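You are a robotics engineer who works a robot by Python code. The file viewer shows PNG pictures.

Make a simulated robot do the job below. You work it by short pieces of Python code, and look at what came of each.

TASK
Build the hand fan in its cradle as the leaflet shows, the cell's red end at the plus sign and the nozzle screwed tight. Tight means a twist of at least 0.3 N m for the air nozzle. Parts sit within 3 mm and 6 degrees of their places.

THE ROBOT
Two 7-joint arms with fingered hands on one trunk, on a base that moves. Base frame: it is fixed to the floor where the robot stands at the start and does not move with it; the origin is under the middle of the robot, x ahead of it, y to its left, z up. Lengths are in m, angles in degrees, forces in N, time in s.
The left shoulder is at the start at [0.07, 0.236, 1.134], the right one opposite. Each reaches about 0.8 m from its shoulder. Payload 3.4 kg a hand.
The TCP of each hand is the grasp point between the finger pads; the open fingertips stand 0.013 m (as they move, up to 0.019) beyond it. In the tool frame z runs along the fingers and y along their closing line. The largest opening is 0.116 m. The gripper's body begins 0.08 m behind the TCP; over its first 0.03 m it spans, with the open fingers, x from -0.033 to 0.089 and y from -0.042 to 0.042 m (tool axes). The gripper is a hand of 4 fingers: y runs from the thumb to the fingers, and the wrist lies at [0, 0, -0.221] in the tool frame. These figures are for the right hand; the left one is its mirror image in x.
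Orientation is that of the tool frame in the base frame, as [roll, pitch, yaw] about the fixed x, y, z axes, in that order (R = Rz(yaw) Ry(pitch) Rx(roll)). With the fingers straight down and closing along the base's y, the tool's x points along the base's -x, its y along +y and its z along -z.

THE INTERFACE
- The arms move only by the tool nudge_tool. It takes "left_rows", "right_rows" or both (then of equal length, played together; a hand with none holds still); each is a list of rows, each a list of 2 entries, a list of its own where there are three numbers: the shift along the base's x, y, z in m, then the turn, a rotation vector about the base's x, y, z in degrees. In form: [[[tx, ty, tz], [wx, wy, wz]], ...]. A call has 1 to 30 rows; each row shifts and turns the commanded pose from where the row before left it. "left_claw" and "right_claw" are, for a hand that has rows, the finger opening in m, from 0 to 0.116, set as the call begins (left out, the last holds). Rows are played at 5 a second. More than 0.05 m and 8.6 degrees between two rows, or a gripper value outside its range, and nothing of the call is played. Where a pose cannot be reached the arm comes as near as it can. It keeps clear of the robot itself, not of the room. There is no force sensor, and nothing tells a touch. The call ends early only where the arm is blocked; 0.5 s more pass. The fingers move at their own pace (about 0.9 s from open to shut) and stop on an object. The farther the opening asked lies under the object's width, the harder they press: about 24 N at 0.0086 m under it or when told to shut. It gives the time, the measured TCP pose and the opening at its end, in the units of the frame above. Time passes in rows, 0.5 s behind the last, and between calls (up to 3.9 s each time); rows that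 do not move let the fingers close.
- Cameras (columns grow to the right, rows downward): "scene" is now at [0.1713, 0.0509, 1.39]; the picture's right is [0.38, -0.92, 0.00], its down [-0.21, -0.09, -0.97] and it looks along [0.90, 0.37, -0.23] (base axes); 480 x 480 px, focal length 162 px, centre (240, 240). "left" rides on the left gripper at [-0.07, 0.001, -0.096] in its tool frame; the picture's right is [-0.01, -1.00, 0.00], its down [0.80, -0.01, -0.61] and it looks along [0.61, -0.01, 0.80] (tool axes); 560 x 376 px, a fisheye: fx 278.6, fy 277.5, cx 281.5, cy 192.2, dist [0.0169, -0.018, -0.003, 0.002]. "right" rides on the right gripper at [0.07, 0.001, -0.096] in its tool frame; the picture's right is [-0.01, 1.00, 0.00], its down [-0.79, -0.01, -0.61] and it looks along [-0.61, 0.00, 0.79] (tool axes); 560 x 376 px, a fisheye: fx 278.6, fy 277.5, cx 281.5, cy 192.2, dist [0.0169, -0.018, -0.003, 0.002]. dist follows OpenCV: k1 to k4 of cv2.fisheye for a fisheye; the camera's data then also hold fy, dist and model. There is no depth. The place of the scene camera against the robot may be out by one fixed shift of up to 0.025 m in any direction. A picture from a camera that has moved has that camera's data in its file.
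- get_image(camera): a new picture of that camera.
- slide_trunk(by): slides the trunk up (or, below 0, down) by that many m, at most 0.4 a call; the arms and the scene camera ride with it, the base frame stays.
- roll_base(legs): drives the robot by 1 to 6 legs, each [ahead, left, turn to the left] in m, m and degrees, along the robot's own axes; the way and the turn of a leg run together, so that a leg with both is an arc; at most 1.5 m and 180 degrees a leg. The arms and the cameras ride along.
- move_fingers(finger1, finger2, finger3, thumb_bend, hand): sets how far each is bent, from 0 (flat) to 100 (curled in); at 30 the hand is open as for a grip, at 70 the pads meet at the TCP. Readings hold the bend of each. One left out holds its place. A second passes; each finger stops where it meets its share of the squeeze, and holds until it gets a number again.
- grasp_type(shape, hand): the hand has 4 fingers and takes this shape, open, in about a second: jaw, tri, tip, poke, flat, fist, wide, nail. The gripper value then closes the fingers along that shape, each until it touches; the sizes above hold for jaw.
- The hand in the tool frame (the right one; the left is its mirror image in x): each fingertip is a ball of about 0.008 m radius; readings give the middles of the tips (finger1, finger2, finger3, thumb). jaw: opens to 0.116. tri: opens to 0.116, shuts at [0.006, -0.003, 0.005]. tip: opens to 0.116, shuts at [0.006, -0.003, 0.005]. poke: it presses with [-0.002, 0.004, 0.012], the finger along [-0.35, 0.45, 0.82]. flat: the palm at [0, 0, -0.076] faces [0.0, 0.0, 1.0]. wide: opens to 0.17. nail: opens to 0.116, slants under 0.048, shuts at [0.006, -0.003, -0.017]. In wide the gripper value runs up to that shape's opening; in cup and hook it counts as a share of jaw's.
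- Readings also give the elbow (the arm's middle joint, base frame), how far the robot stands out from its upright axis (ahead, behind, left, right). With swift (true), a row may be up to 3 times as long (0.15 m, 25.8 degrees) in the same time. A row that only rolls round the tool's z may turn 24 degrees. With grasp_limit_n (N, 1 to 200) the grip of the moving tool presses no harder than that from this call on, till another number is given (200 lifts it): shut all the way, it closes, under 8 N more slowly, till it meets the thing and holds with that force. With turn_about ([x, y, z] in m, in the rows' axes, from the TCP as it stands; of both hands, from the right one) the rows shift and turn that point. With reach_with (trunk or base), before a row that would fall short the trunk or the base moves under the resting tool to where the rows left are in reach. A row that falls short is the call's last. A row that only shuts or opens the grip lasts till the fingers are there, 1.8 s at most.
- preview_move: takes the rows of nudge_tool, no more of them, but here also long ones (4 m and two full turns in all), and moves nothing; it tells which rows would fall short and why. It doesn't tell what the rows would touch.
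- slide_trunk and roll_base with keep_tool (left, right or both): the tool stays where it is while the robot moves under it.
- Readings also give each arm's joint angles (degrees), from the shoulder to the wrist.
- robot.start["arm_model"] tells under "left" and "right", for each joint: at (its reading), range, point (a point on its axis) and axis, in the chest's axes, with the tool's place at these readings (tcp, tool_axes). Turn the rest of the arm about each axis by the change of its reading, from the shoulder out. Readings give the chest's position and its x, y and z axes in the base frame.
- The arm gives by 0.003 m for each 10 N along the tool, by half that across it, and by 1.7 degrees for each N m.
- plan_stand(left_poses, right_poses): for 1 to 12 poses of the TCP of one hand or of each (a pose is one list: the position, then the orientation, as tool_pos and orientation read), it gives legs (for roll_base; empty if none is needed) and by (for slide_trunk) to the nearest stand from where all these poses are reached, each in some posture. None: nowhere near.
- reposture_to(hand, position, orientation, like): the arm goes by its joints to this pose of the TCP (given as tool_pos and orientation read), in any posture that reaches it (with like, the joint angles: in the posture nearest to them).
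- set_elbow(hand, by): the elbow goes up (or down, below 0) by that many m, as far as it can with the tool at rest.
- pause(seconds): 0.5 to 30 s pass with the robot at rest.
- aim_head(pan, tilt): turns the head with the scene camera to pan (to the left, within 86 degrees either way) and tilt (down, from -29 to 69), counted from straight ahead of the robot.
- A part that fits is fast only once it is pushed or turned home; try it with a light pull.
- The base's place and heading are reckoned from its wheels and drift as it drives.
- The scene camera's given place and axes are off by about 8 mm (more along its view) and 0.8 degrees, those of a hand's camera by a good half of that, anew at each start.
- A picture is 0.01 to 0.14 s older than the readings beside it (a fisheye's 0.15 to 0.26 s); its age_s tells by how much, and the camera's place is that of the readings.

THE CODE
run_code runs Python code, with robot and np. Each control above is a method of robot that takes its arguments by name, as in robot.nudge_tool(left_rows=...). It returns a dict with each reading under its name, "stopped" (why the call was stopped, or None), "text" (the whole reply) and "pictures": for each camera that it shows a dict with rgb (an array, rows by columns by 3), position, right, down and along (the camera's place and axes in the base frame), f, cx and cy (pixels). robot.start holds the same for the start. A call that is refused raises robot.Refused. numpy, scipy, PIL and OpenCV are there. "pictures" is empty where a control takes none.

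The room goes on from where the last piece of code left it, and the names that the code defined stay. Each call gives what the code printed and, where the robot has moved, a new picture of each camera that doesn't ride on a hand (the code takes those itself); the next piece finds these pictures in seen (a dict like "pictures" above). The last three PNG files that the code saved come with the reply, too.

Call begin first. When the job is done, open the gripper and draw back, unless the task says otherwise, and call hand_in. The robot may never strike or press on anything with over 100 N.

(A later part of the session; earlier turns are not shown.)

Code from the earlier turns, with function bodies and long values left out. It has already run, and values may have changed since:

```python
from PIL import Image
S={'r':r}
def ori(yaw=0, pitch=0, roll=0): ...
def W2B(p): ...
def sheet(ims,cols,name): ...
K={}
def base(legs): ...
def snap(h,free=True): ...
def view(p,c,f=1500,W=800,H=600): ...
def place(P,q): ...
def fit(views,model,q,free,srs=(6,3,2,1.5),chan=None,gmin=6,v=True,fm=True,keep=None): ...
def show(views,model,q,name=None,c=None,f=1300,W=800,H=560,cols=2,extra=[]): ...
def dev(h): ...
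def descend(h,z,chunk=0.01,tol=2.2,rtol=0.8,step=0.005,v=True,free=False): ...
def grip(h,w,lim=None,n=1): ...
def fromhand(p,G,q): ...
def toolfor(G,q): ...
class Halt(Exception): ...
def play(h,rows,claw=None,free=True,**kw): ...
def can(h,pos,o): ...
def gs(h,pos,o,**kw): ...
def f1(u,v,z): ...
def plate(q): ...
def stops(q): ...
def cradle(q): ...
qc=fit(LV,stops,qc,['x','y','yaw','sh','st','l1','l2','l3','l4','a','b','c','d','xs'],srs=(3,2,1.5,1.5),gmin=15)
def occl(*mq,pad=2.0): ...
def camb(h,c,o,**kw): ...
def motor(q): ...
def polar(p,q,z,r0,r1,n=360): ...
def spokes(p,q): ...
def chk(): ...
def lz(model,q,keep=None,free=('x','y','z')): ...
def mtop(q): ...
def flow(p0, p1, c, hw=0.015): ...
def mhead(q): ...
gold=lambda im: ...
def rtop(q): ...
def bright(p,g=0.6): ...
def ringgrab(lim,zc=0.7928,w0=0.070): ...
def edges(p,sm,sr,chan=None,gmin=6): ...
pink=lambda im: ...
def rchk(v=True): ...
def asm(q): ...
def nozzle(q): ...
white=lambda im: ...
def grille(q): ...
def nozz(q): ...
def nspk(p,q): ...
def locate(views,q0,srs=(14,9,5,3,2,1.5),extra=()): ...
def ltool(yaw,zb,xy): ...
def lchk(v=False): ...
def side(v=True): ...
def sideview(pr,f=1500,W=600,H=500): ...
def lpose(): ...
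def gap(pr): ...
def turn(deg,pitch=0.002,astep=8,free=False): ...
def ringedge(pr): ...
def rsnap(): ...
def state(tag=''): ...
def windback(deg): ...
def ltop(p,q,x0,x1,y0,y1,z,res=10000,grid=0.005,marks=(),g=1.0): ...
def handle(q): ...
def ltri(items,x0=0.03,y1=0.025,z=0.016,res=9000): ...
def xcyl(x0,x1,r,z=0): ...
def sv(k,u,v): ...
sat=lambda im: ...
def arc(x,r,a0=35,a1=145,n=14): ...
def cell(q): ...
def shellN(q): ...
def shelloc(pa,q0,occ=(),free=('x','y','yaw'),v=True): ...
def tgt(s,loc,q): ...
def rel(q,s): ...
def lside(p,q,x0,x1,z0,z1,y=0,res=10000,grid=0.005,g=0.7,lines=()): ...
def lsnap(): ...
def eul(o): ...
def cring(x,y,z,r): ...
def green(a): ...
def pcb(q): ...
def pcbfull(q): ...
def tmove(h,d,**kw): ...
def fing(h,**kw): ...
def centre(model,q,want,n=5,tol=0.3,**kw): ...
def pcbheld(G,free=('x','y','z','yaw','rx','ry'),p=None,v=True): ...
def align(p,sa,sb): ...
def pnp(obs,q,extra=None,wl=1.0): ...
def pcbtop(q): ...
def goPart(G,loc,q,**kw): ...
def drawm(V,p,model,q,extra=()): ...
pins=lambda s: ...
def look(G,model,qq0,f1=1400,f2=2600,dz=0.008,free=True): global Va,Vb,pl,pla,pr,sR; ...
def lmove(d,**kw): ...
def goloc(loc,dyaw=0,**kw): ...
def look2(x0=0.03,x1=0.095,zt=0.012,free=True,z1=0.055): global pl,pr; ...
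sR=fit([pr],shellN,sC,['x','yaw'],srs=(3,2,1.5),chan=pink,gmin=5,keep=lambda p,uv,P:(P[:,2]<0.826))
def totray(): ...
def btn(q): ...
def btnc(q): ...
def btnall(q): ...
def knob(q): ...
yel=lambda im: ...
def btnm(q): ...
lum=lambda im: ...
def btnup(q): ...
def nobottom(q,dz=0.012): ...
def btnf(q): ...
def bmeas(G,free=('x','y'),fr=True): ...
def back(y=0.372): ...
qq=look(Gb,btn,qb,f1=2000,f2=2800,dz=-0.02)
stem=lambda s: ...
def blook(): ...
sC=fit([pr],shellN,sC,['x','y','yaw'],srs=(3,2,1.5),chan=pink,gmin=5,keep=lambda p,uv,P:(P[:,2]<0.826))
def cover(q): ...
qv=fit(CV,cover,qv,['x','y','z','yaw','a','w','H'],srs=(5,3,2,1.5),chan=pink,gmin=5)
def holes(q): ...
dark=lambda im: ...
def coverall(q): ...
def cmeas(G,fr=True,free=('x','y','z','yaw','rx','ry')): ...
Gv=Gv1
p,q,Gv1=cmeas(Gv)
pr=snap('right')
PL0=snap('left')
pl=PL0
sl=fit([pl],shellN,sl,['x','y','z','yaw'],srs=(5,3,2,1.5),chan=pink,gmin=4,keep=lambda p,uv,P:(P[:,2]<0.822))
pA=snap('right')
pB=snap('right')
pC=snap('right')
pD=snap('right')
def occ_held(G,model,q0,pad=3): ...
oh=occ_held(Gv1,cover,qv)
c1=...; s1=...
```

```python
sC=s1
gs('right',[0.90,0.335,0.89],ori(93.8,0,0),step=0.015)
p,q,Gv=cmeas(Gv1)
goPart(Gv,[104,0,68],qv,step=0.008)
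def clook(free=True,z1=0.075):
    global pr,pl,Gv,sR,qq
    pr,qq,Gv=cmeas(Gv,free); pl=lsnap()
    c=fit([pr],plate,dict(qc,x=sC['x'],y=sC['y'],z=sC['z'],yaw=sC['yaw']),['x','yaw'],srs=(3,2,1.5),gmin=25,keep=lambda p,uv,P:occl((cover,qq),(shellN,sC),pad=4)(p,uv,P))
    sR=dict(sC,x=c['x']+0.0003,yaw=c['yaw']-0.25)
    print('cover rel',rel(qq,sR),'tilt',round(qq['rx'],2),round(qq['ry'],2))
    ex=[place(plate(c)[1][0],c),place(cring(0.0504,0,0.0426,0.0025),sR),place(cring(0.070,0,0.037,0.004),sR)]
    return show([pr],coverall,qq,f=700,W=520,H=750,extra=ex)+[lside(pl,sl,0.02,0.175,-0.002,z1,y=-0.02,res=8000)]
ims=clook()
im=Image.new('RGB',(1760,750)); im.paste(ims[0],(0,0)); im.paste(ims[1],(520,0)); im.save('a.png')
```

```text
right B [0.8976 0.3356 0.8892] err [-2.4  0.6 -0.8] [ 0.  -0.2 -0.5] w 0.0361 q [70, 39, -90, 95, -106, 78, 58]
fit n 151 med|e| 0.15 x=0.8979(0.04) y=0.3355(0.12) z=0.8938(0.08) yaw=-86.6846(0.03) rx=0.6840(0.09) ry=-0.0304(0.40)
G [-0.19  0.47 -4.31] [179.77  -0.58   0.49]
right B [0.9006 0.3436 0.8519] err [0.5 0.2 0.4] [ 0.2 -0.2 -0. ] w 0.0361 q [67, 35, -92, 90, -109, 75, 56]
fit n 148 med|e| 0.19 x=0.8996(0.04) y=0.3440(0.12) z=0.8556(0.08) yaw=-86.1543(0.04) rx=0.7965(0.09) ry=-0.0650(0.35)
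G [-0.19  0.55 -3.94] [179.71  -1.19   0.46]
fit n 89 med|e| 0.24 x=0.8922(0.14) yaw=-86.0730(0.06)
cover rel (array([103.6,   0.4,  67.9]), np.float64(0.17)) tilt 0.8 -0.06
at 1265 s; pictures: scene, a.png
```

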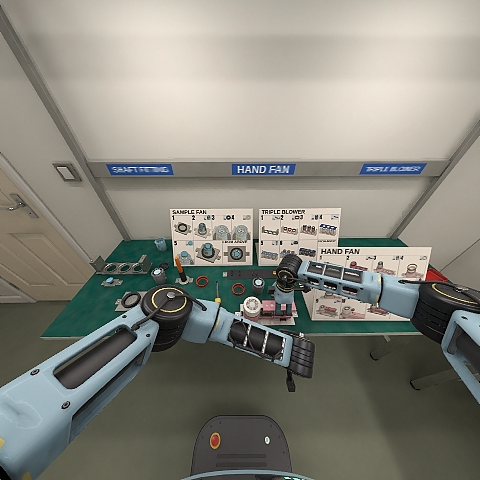

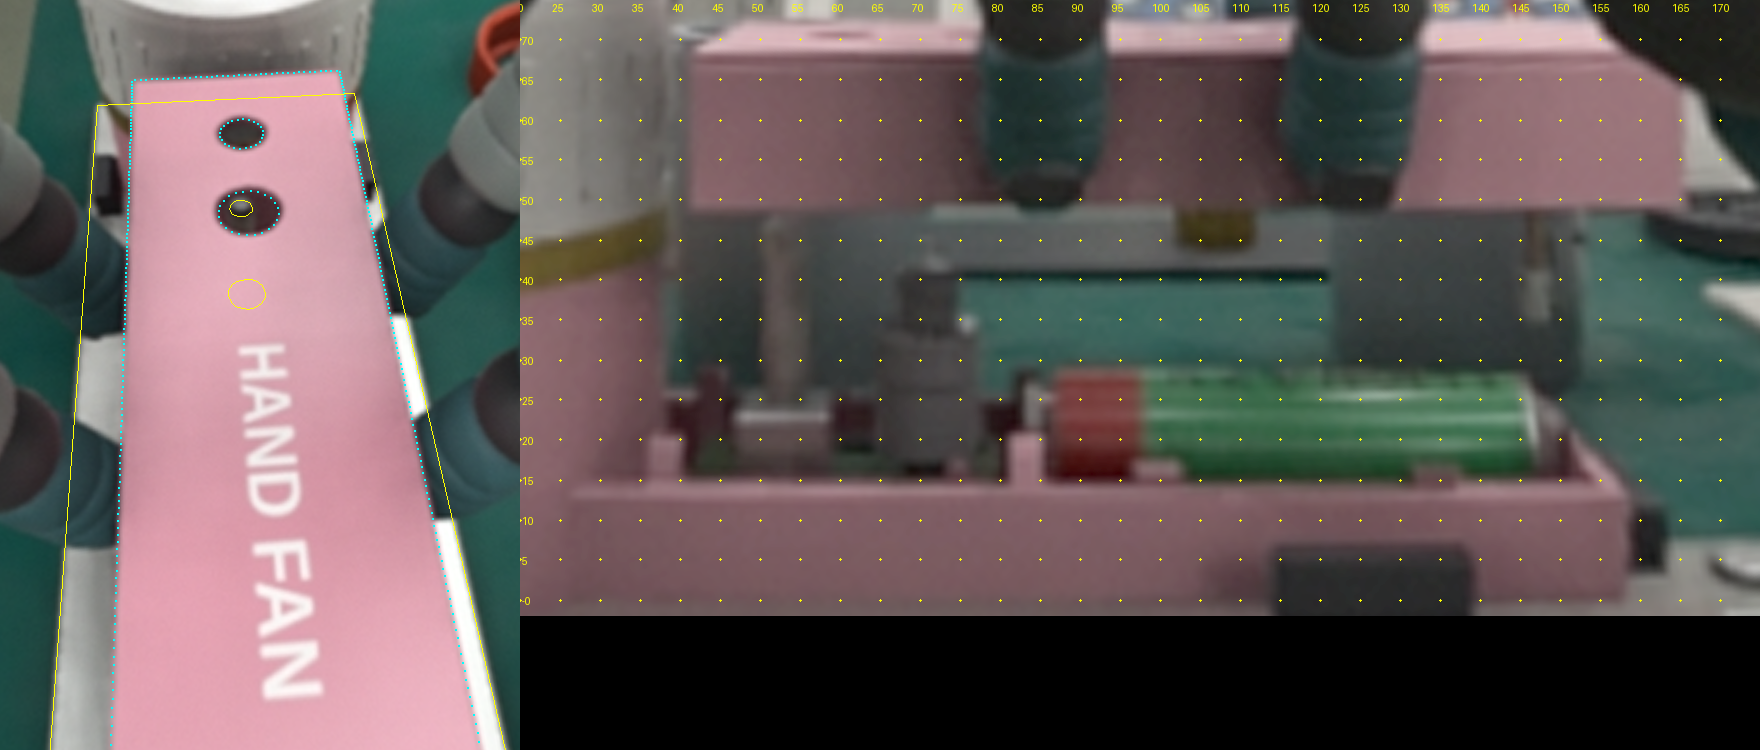

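```python
lmove([-6.0,-0.4,-10],step=0.004)
lmove([-0.8,0,-10],step=0.004)
def cshow(ims,name='a.png'):
    im=Image.new('RGB',(1760,750)); im.paste(ims[0],(0,0)); im.paste(ims[1],(520,0)); im.save(name)
cshow(clook())
```

```text
right B [0.8996 0.3488 0.8412] err [ 0.2 -0.6 -0.3] [ 0.1 -0.1 -0. ] w 0.0361 q [66, 34, -92, 89, -110, 74, 57]
right B [0.899  0.3499 0.8322] err [-0.3 -0.1  0.7] [ 0.   0.1 -0. ] w 0.0361 q [65, 33, -93, 87, -110, 73, 56]
fit n 129 med|e| 0.19 x=0.8984(0.05) y=0.3503(0.08) z=0.8355(0.08) yaw=-86.1065(0.05) rx=0.6883(0.09) ry=-0.2111(0.45)
G [-0.29  0.62 -3.92] [179.85  -1.07   0.41]
fit n 96 med|e| 0.34 x=0.8922(0.11) yaw=-86.0095(0.05)
cover rel (array([97.2, -0.5, 47.8]), np.float64(0.15)) tilt 0.69 -0.21
at 1268 s; pictures: scene, a.png
```

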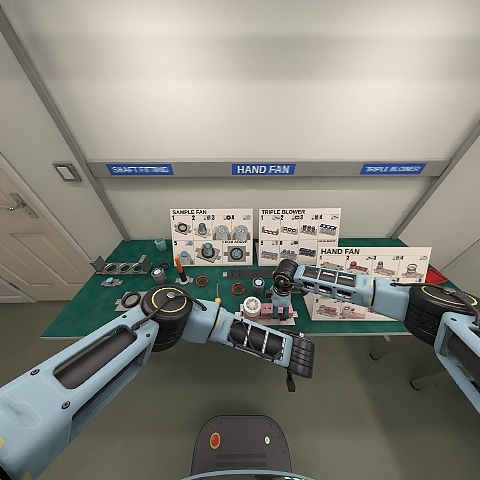

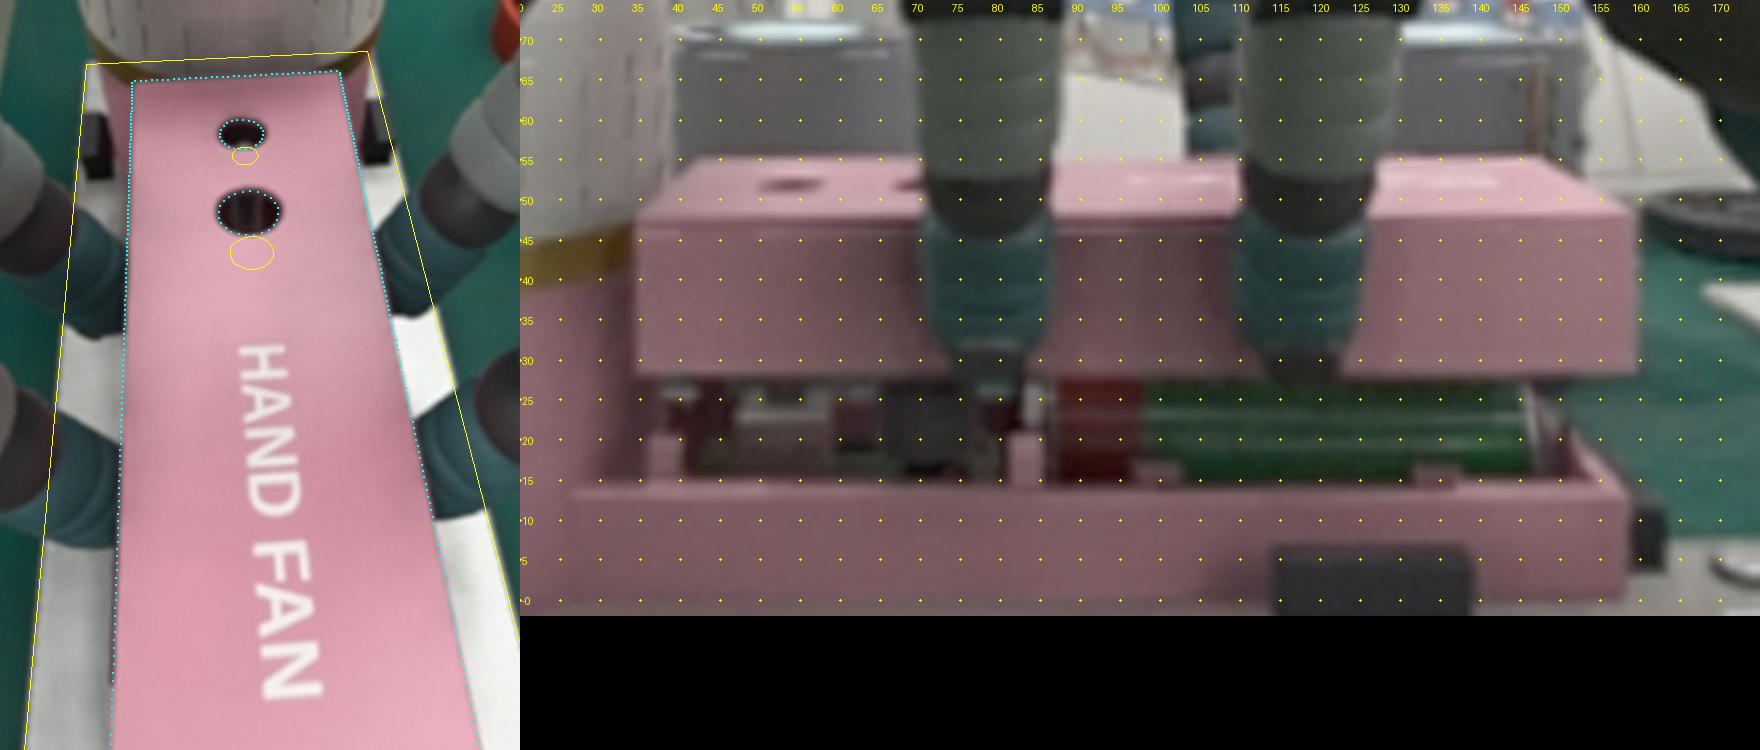

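```python
lmove([-0.9,0.6,-1],step=0.002,free=False)
lmove([0,0,-4.5],step=0.0015,free=False)
cshow(clook(False))
view(bright(pr,0.8),place(np.array([[0.06,0,0.043]]),sC)[0],f=2500,W=800,H=600)['rgb']
Image.fromarray(view(bright(pr,0.8),place(np.array([[0.06,0,0.043]]),sC)[0],f=2500,W=800,H=600)['rgb']).save('b.png')
```

```text
right B [0.9007 0.3517 0.8308] err [0.8 0.7 0.2] [ 0.  -0.1 -0. ] w 0.0348 q [65, 33, -93, 87, -110, 73, 56]
right B [0.9005 0.3505 0.8269] err [ 0.7 -0.5  0.8] [ 0.  -0.1 -0. ] w 0.0348 q [65, 33, -93, 86, -111, 72, 56]
fit n 98 med|e| 0.19 x=0.8991(0.12) y=0.3514(0.08) z=0.8298(0.14) yaw=-85.7001(0.05) rx=0.4734(0.13) ry=-3.6950(1.45)
G [-0.26  1.24 -4.33] [-176.68   -0.59   -0.  ]
fit n 89 med|e| 0.37 x=0.8927(0.10) yaw=-86.0554(0.06)
cover rel (array([96.1, -0.1, 42. ]), np.float64(0.61)) tilt 0.47 -3.69
at 1270 s; pictures: scene, a.png, b.png
```

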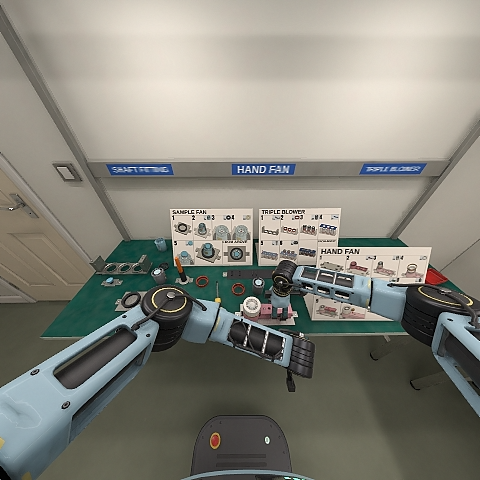

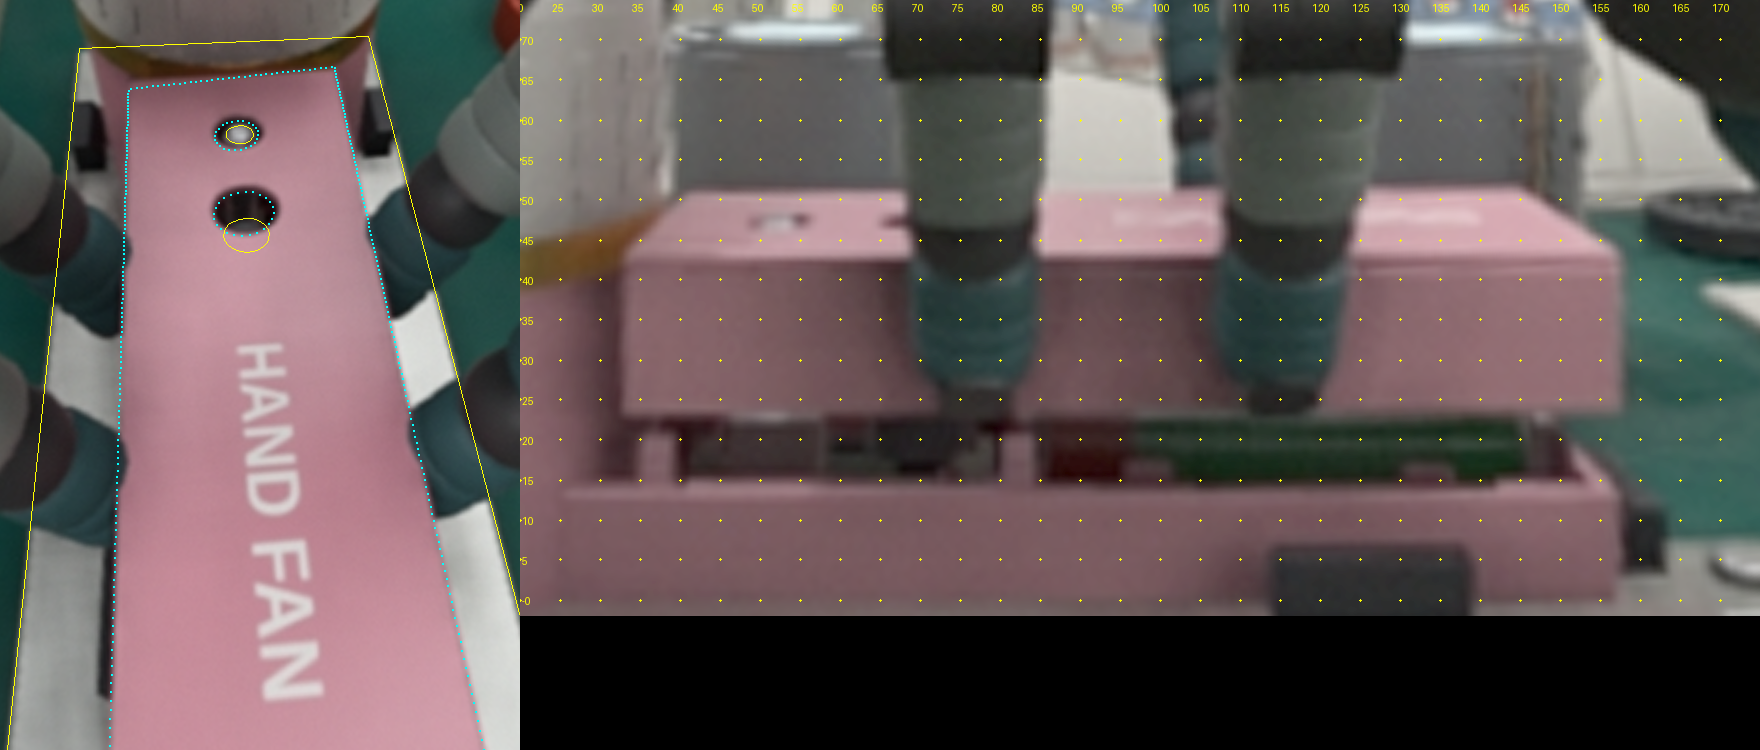

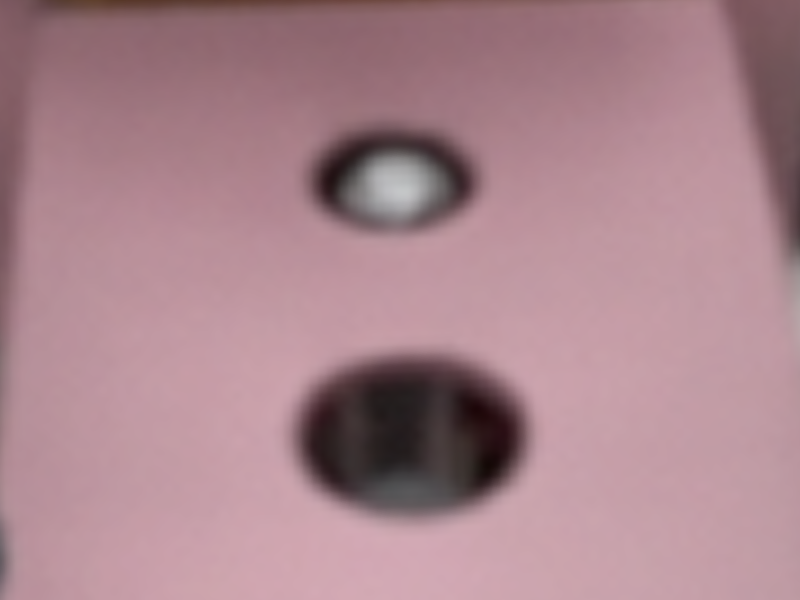

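```python
def clook2(free=False,z1=0.055):
    global pr,pl
    pr=snap('right',free); pl=lsnap(); print('dev',*[x.round(1) for x in dev('right')],S['r']['right_gripper_width'])
    a=view(bright(pr,0.8),place(np.array([[0.075,0,0.036]]),sC)[0],f=800,W=520,H=460)['rgb']
    return [Image.fromarray(a),lside(pl,sl,0.02,0.175,-0.002,z1,y=-0.02,res=8000)]
def cshow2(L,name='a.png'):
    im=Image.new('RGB',(1760,460*len(L)))
    for i,ims in enumerate(L): im.paste(ims[0],(0,460*i)); im.paste(ims[1],(520,460*i))
    im.save(name)
L=[]
lmove([0.2,0,-3],step=0.0015,free=False); L.append(clook2())
lmove([0,0,-2.5],step=0.0012,free=False); L.append(clook2())
cshow2(L)
```

```text
right B [0.9009 0.3517 0.8234] err [1.  0.9 0.3] [ 0.  -0.1 -0. ] w 0.0334 q [65, 32, -93, 86, -111, 72, 56]
dev [1.  1.  0.2] [ 0.  -0.1 -0. ] 0.0334
right B [0.9002 0.3502 0.8224] err [ 0.3 -0.6  1.8] [ 0.  -0.2 -0. ] w 0.0334 q [64, 32, -93, 86, -111, 72, 56]
dev [ 0.5 -0.2  1.5] [ 0.  -0.1 -0. ] 0.0334
at 1274 s; pictures: scene, a.png
```

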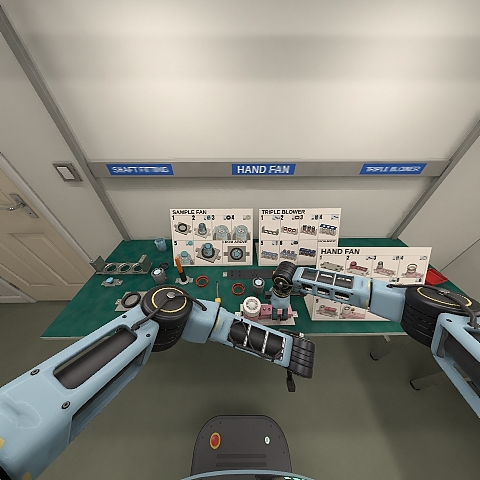

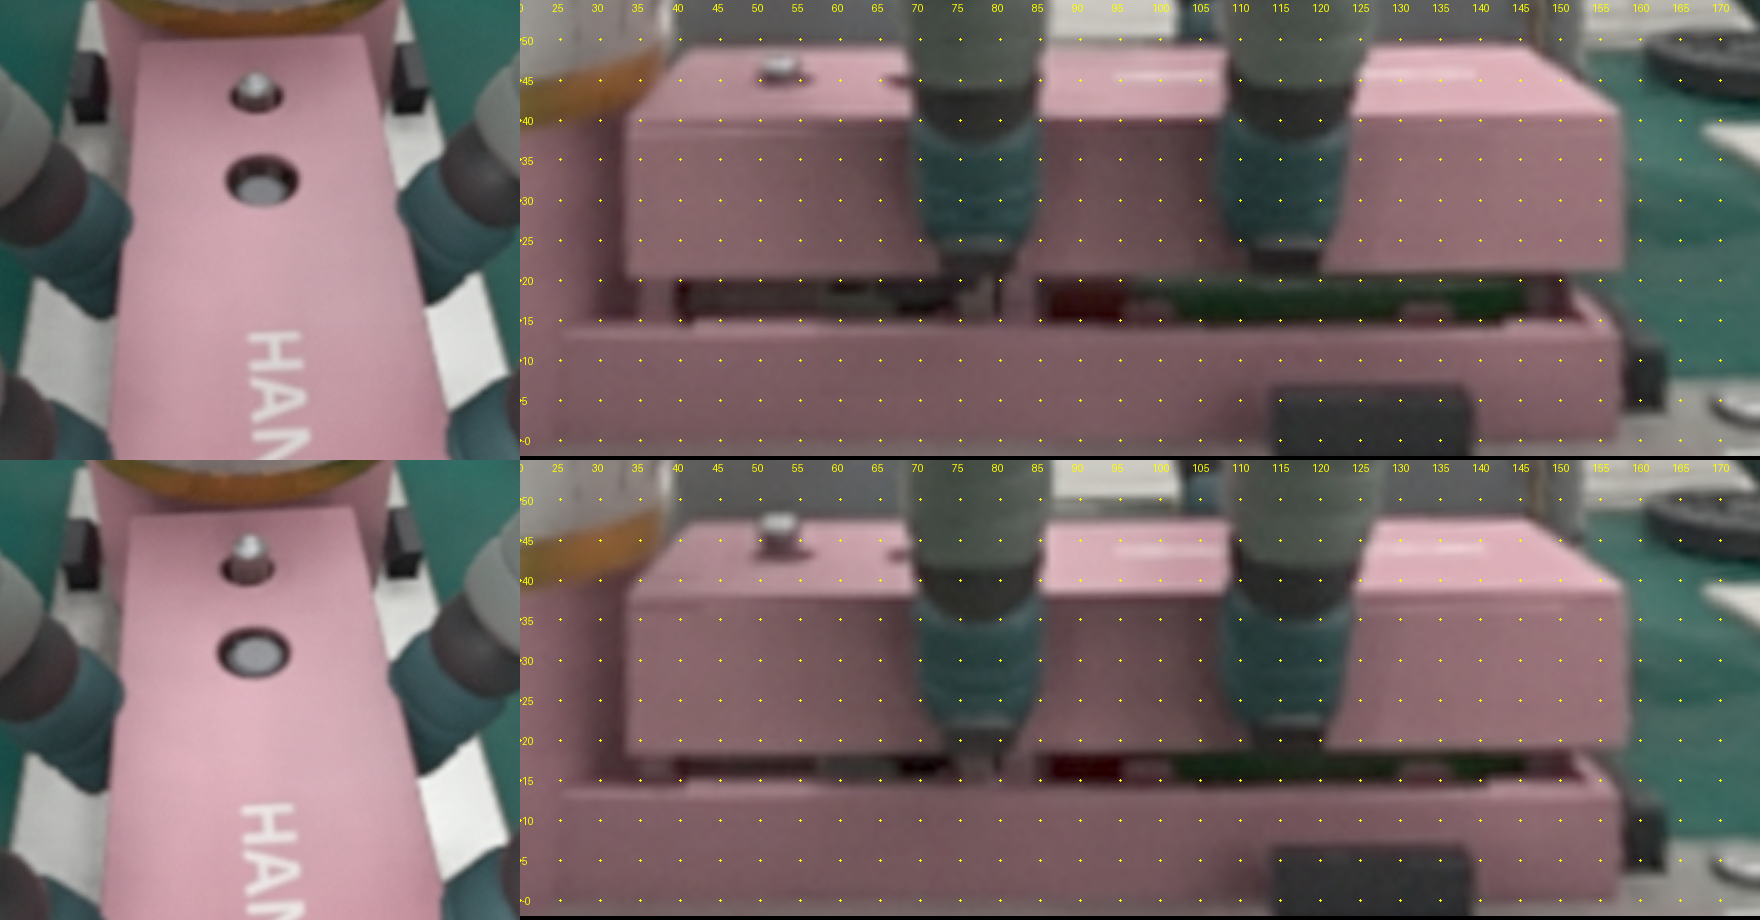

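```python
L=[]
lmove([-0.8,0,-2],step=0.001,free=False); L.append(clook2())
lmove([0,0,-2],step=0.001,free=False); L.append(clook2())
cshow2(L)
```

```text
right B [0.8995 0.3512 0.8194] err [-0.3 -0.4  0.8] [ 0.  -0.1 -0. ] w 0.0327 q [64, 32, -93, 85, -111, 71, 56]
dev [-0.3 -0.4  0.8] [ 0.  -0.1 -0. ] 0.0325
right B [0.9003 0.3514 0.8174] err [ 0.5 -0.2  0.8] [ 0.  -0.1 -0. ] w 0.0325 q [64, 32, -93, 85, -111, 71, 56]
dev [ 0.5 -0.1  0.8] [ 0.  -0.1 -0. ] 0.0325
at 1278 s; pictures: scene, a.png
```

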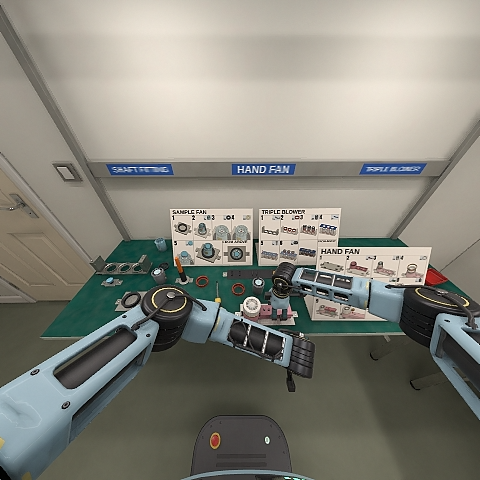

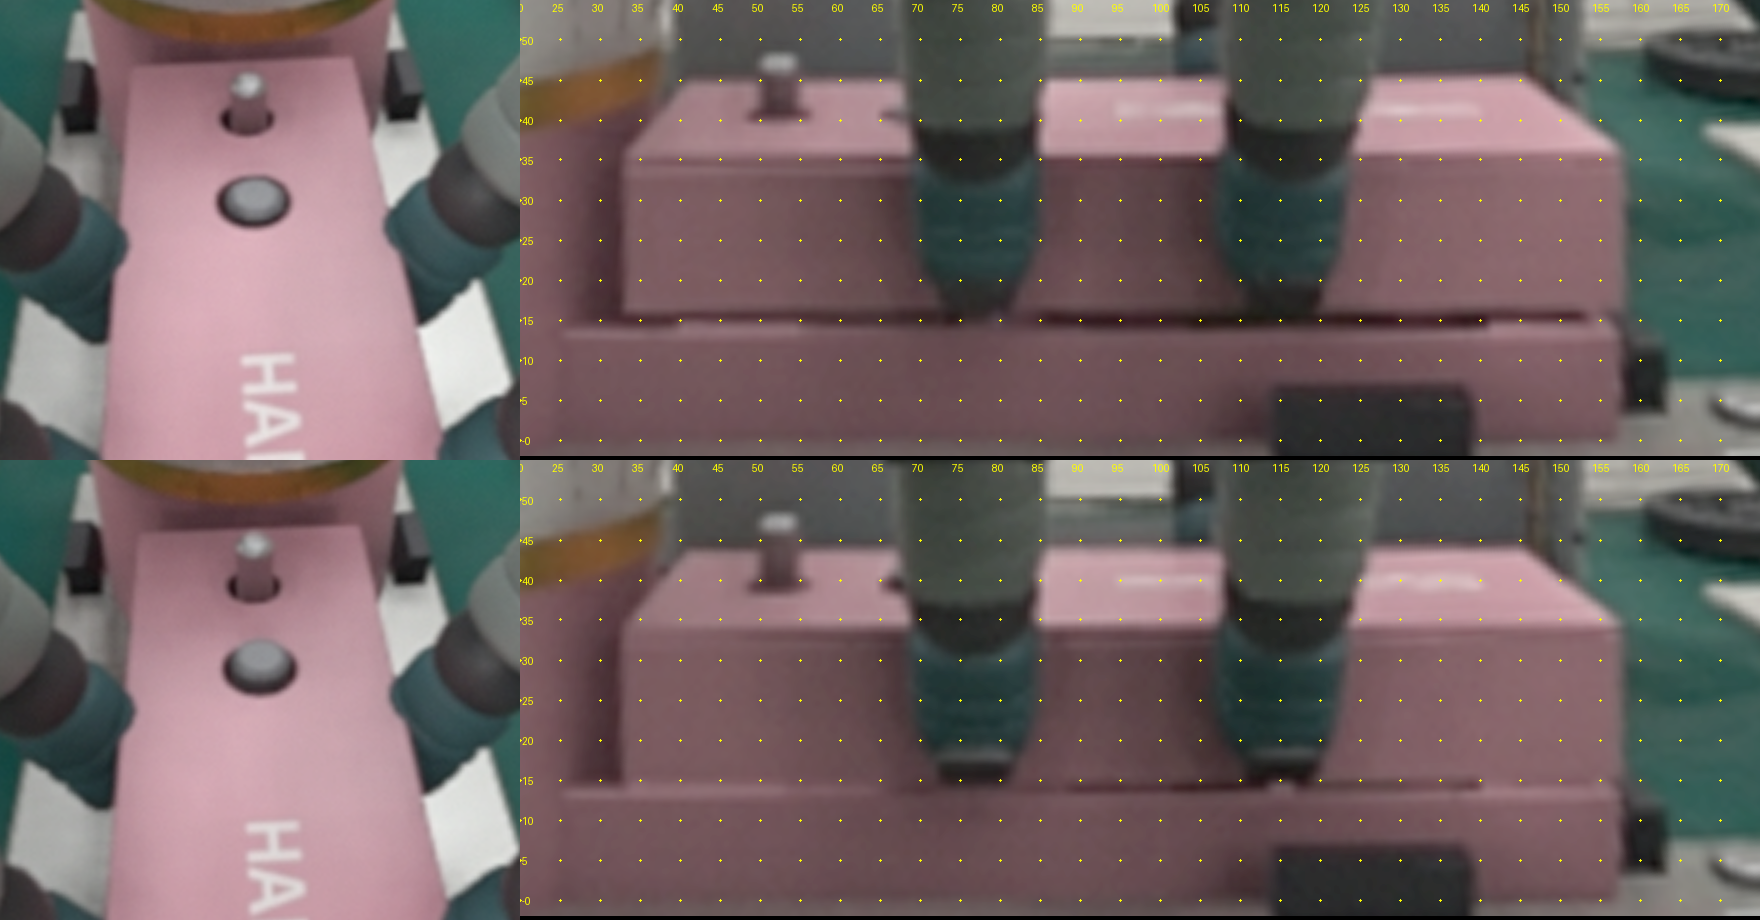

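```python
L=[]
lmove([0,0,-1.5],step=0.001,free=False); L.append(clook2())
grip('right',0.06,n=4); L.append(clook2())
lmove([0,0,8],step=0.004,free=False)
lmove([0,0,22],step=0.008); L.append(clook2(True))
cshow2(L)
```

```text
right B [0.9003 0.3516 0.8167] err [0.5 0.  1.6] [ 0.  -0.1 -0. ] w 0.0326 q [64, 32, -93, 85, -111, 71, 56]
dev [0.4 0.1 1.5] [ 0.  -0.1 -0. ] 0.0327
grip 0.0595 [[0.0191, 0.0369, 0.0048], [-0.0196, 0.0374, 0.005], [-0.0187, -0.0381, 0.0049], [0.0192, -0.0377, 0.0037]] dev [-0.4  0.2  0.1] [ 0.  -0.1 -0. ]
dev [-0.4  0.2  0.1] [ 0.  -0.1 -0. ] 0.0595
right B [0.8986 0.3522 0.823 ] err [-1.2  0.6 -0.1] [ 0.1 -0.2  0.1] w 0.0595 q [65, 32, -93, 86, -111, 72, 56]
right B [0.8997 0.3503 0.8445] err [-0.1 -1.3 -0.6] [ 0.  -0.1 -0. ] w 0.0595 q [66, 34, -92, 89, -110, 74, 57]
dev [-0.3 -0.9 -0.2] [ 0.   0.1 -0. ] 0.0595
at 1285 s; pictures: scene, a.png
```

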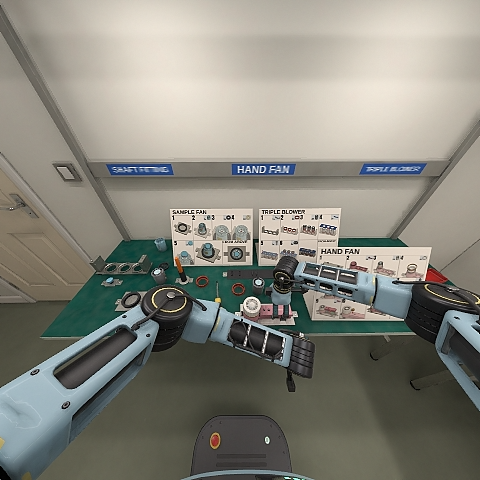

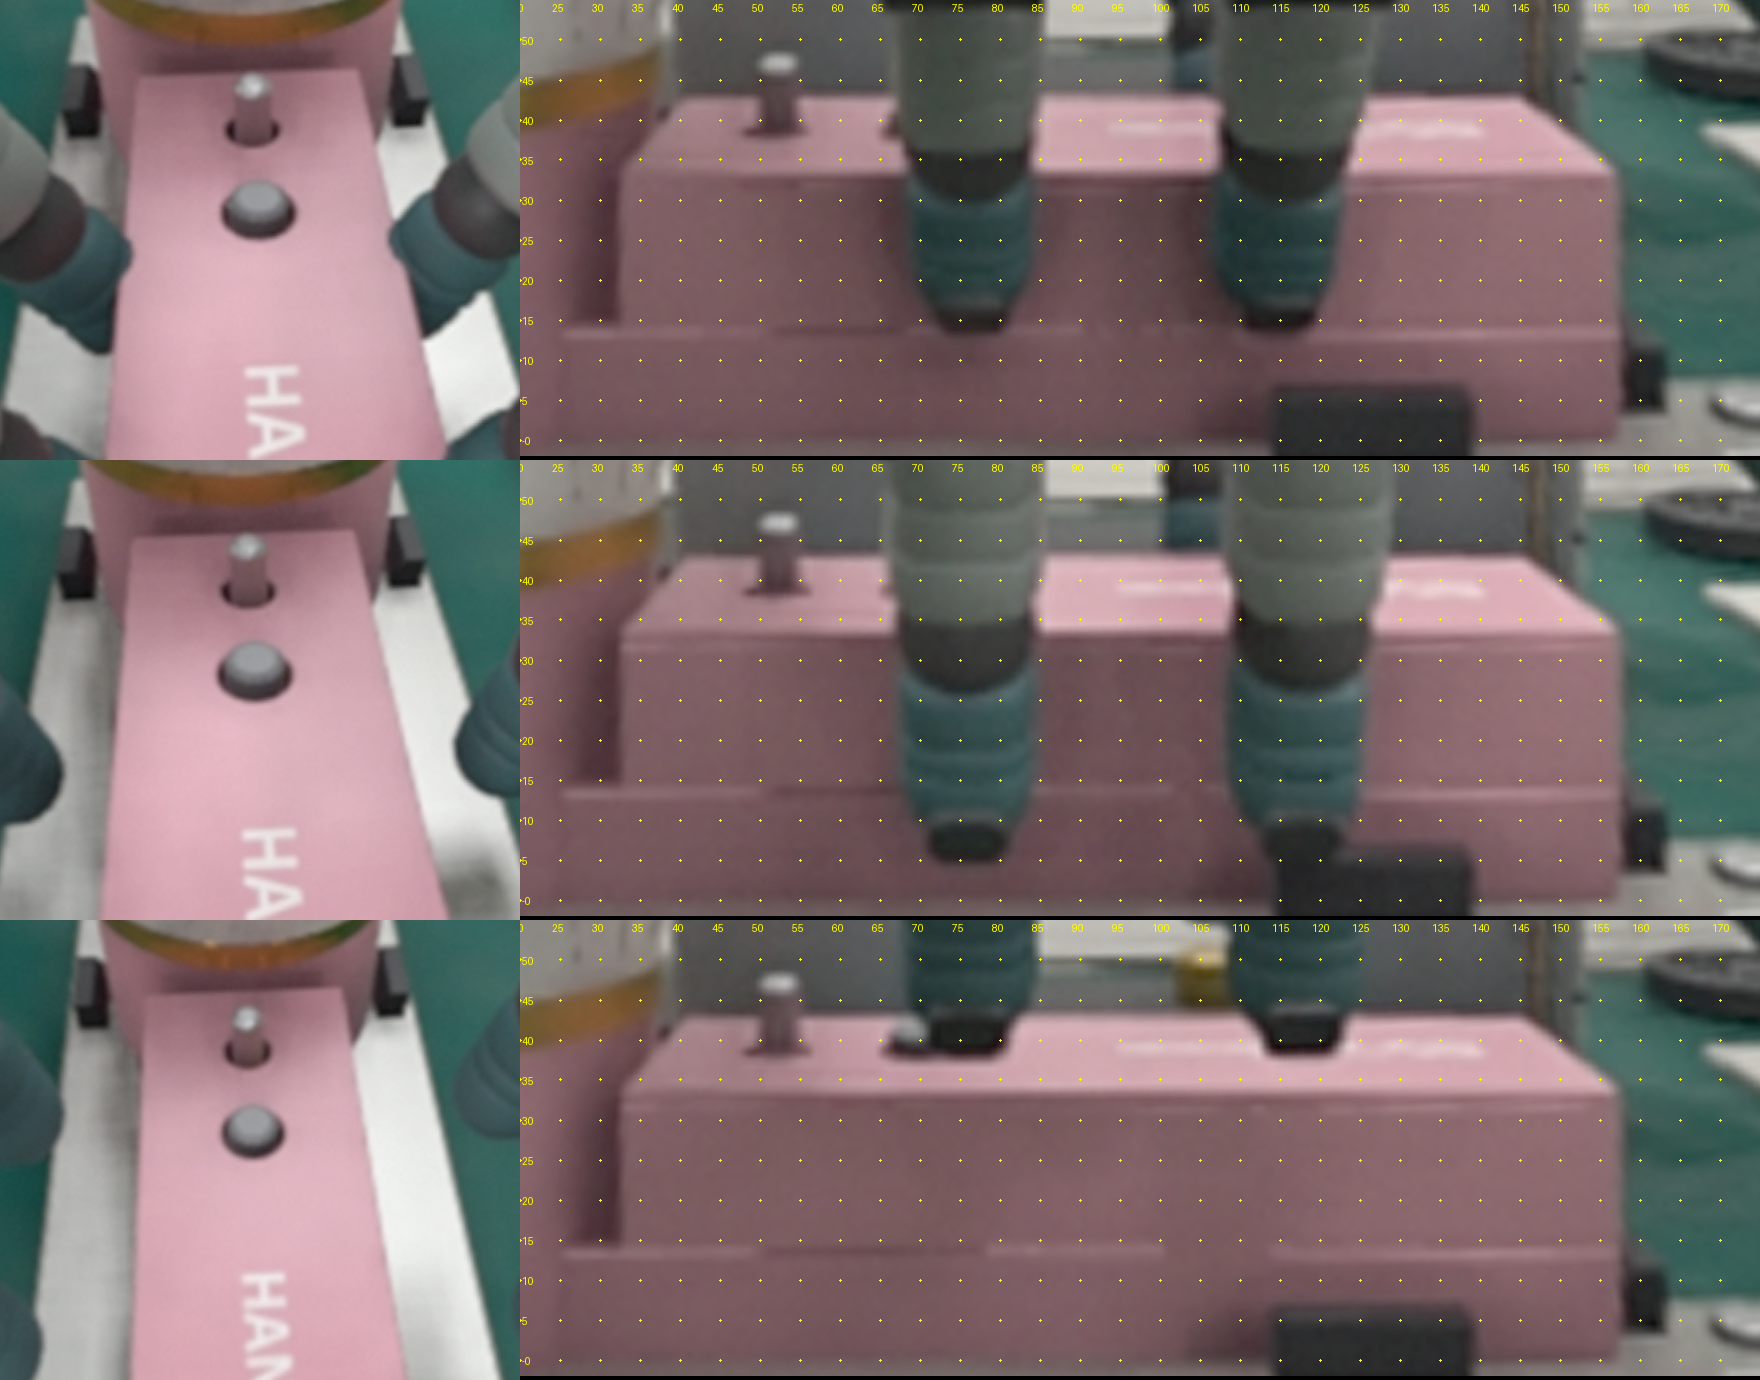

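```python
grip('right',0.008,lim=200,n=3)
goloc([103,0,52],step=0.005)
L=[]
for z in (46,43,41,39):
    ok=descend('right',sC['z']+z/1000,chunk=0.004,step=0.002,tol=7.5)
    if z in (46,39) or not ok: L.append(clook2())
    if not ok: break
lmove([0,0,12],step=0.004,free=False)
lmove([0,0,25],step=0.008); L.append(clook2(True))
cshow2(L)
```

```text
grip 0.0079 [[0.0192, 0.0125, 0.005], [-0.0196, 0.0126, 0.0045], [-0.0186, -0.0117, 0.0052], [0.0185, -0.0119, 0.0046]] dev [-0.3 -0.9 -0.2] [ 0.   0.1 -0. ]
right B [0.9    0.3455 0.8399] err [0.5 0.9 0.1] [-0.2 -0.   0.4] w 0.0075 q [66, 34, -92, 88, -109, 74, 56]
  z 0.8358 dev [0.3 1.2 1. ] [-0.2  0.1  0.3] w 0.0075
  z 0.8338 dev [0.1 0.9 2.8] [-0.   0.1  0. ] w 0.0079
dev [0.5 0.9 2.7] [-0.1 -0.  -0.2] 0.0081
  z 0.8308 dev [0.6 1.  5.5] [-0.1 -0.1 -0.2] w 0.0084
  z 0.8288 dev [0.5 0.9 6.9] [ 0.1  0.  -0.1] w 0.0096
  z 0.8268 dev [0.5 0.9 9. ] [ 0.4  0.  -0.2] w 0.0092
  contact?
dev [0.6 0.9 9.3] [ 0.1 -0.1 -0.2] 0.007
right B [0.8984 0.3459 0.8385] err [-1.2  1.2 -0.3] [-0.1  0.3 -0.2] w 0.0096 q [66, 34, -92, 88, -110, 74, 56]
right B [0.8991 0.3451 0.8654] err [-0.5  0.4  1.6] [-0.1  0.2 -0.2] w 0.0094 q [68, 36, -90, 91, -108, 77, 57]
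dev [-0.5  0.4  1.1] [-0.1  0.2 -0.1] 0.0094
at 1296 s; pictures: scene, a.png
```

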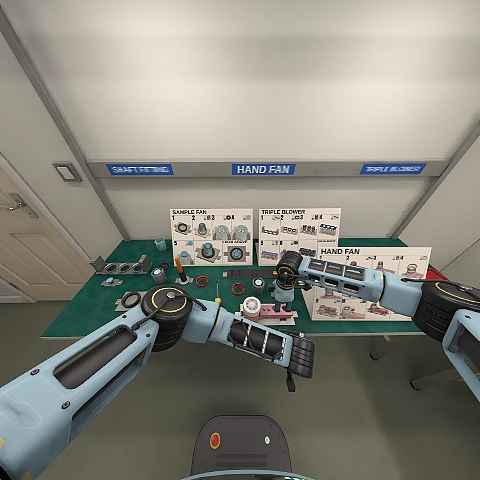

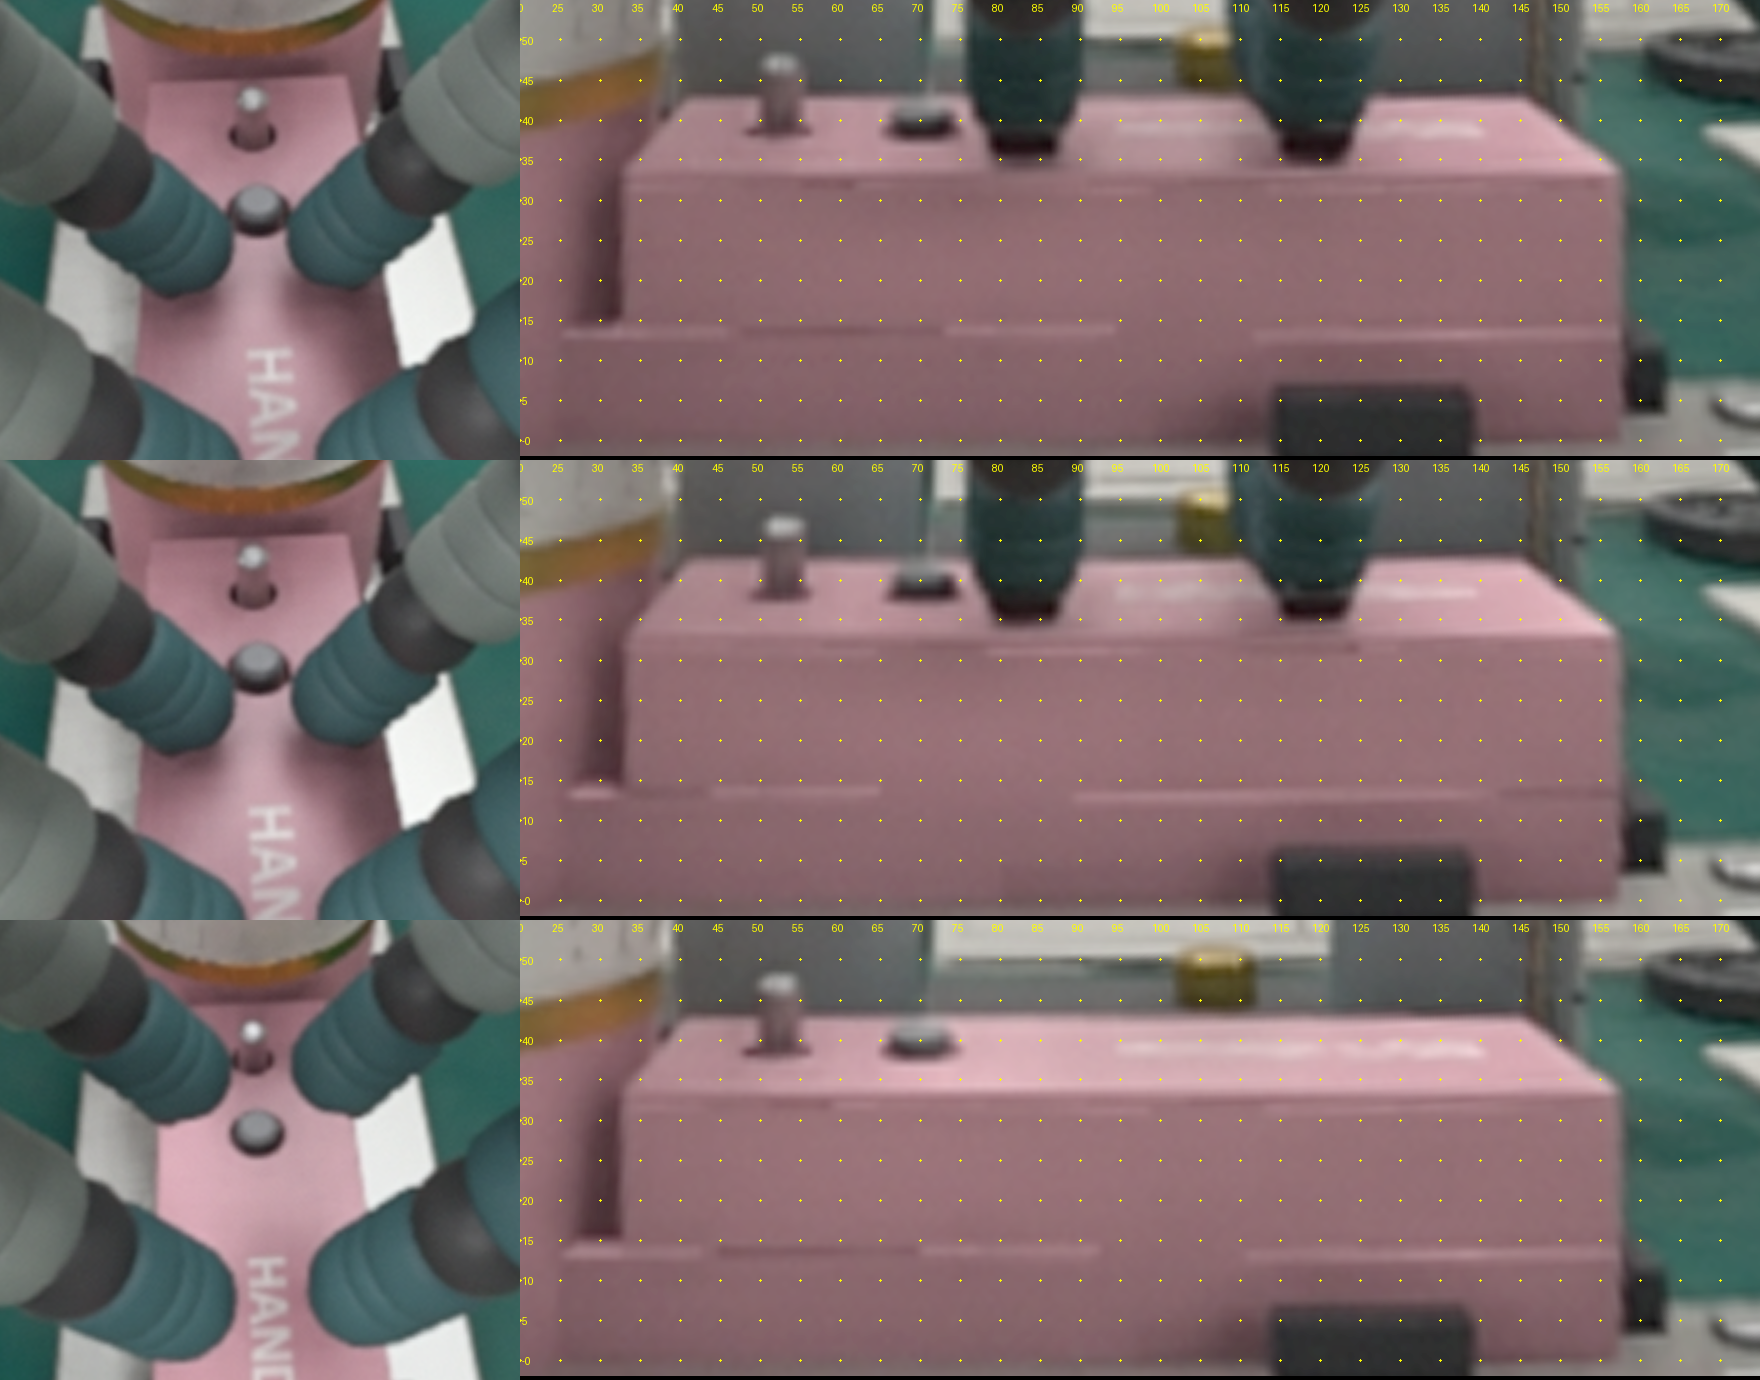

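```python
grip('right',0.06,lim=8,n=4)
goloc([100,0,45],step=0.008)
goloc([100,0,31],step=0.005)
grip('right',0.03,lim=8,n=8)
L=[clook2()]
lmove([0,0,3],step=0.001,free=False); L.append(clook2())
lmove([0,0,-3.5],step=0.001,free=False)
grip('right',0.06,n=4)
lmove([0,0,30],step=0.008); L.append(clook2(True))
cshow2(L)
```

```text
grip 0.0593 [[0.0191, 0.0378, 0.0051], [-0.0182, 0.0376, 0.0045], [-0.0191, -0.0383, 0.0039], [0.0188, -0.0379, 0.0044]] dev [-0.5  0.4  1. ] [-0.1  0.2 -0.1]
right B [0.9013 0.3476 0.8329] err [ 2.  -0.   0.1] [-0.2  0.3  0. ] w 0.0594 q [65, 34, -92, 87, -110, 73, 56]
right B [0.8997 0.3482 0.8188] err [0.5 0.7 0. ] [-0.2 -0.2  0. ] w 0.0594 q [64, 33, -92, 85, -111, 72, 56]
grip 0.0372 [[0.019, 0.026, 0.0044], [-0.0192, 0.0268, 0.004], [-0.019, -0.0264, 0.0044], [0.019, -0.0259, 0.0041]] dev [ 0.5  0.5 -0.1] [ 0.  -0.1  0. ]
dev [ 0.6  0.5 -0.1] [ 0.  -0.1  0. ] 0.0372
right B [0.8993 0.3483 0.8211] err [-0.1  0.6 -0.7] [-0.1 -0.1  0. ] w 0.0374 q [64, 33, -92, 86, -111, 72, 56]
dev [-0.1  0.8 -0.3] [-0.2 -0.1  0. ] 0.0374
right B [0.8995 0.3472 0.8179] err [ 0.2 -0.5 -0.4] [-0.2 -0.1  0. ] w 0.0374 q [64, 33, -92, 85, -111, 72, 56]
grip 0.0595 [[0.0195, 0.0384, 0.0044], [-0.0199, 0.0377, 0.0047], [-0.0186, -0.039, 0.0036], [0.0179, -0.0376, 0.0042]] dev [ 0.2  0.6 -1.9] [-0.2 -0.1  0. ]
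right B [0.8987 0.3467 0.848 ] err [-0.6 -1.  -0.3] [-0.2 -0.2  0. ] w 0.0595 q [66, 35, -91, 90, -110, 75, 57]
dev [-0.6 -0.6 -0. ] [-0.1 -0.   0. ] 0.0595
at 1310 s; pictures: scene, a.png
```

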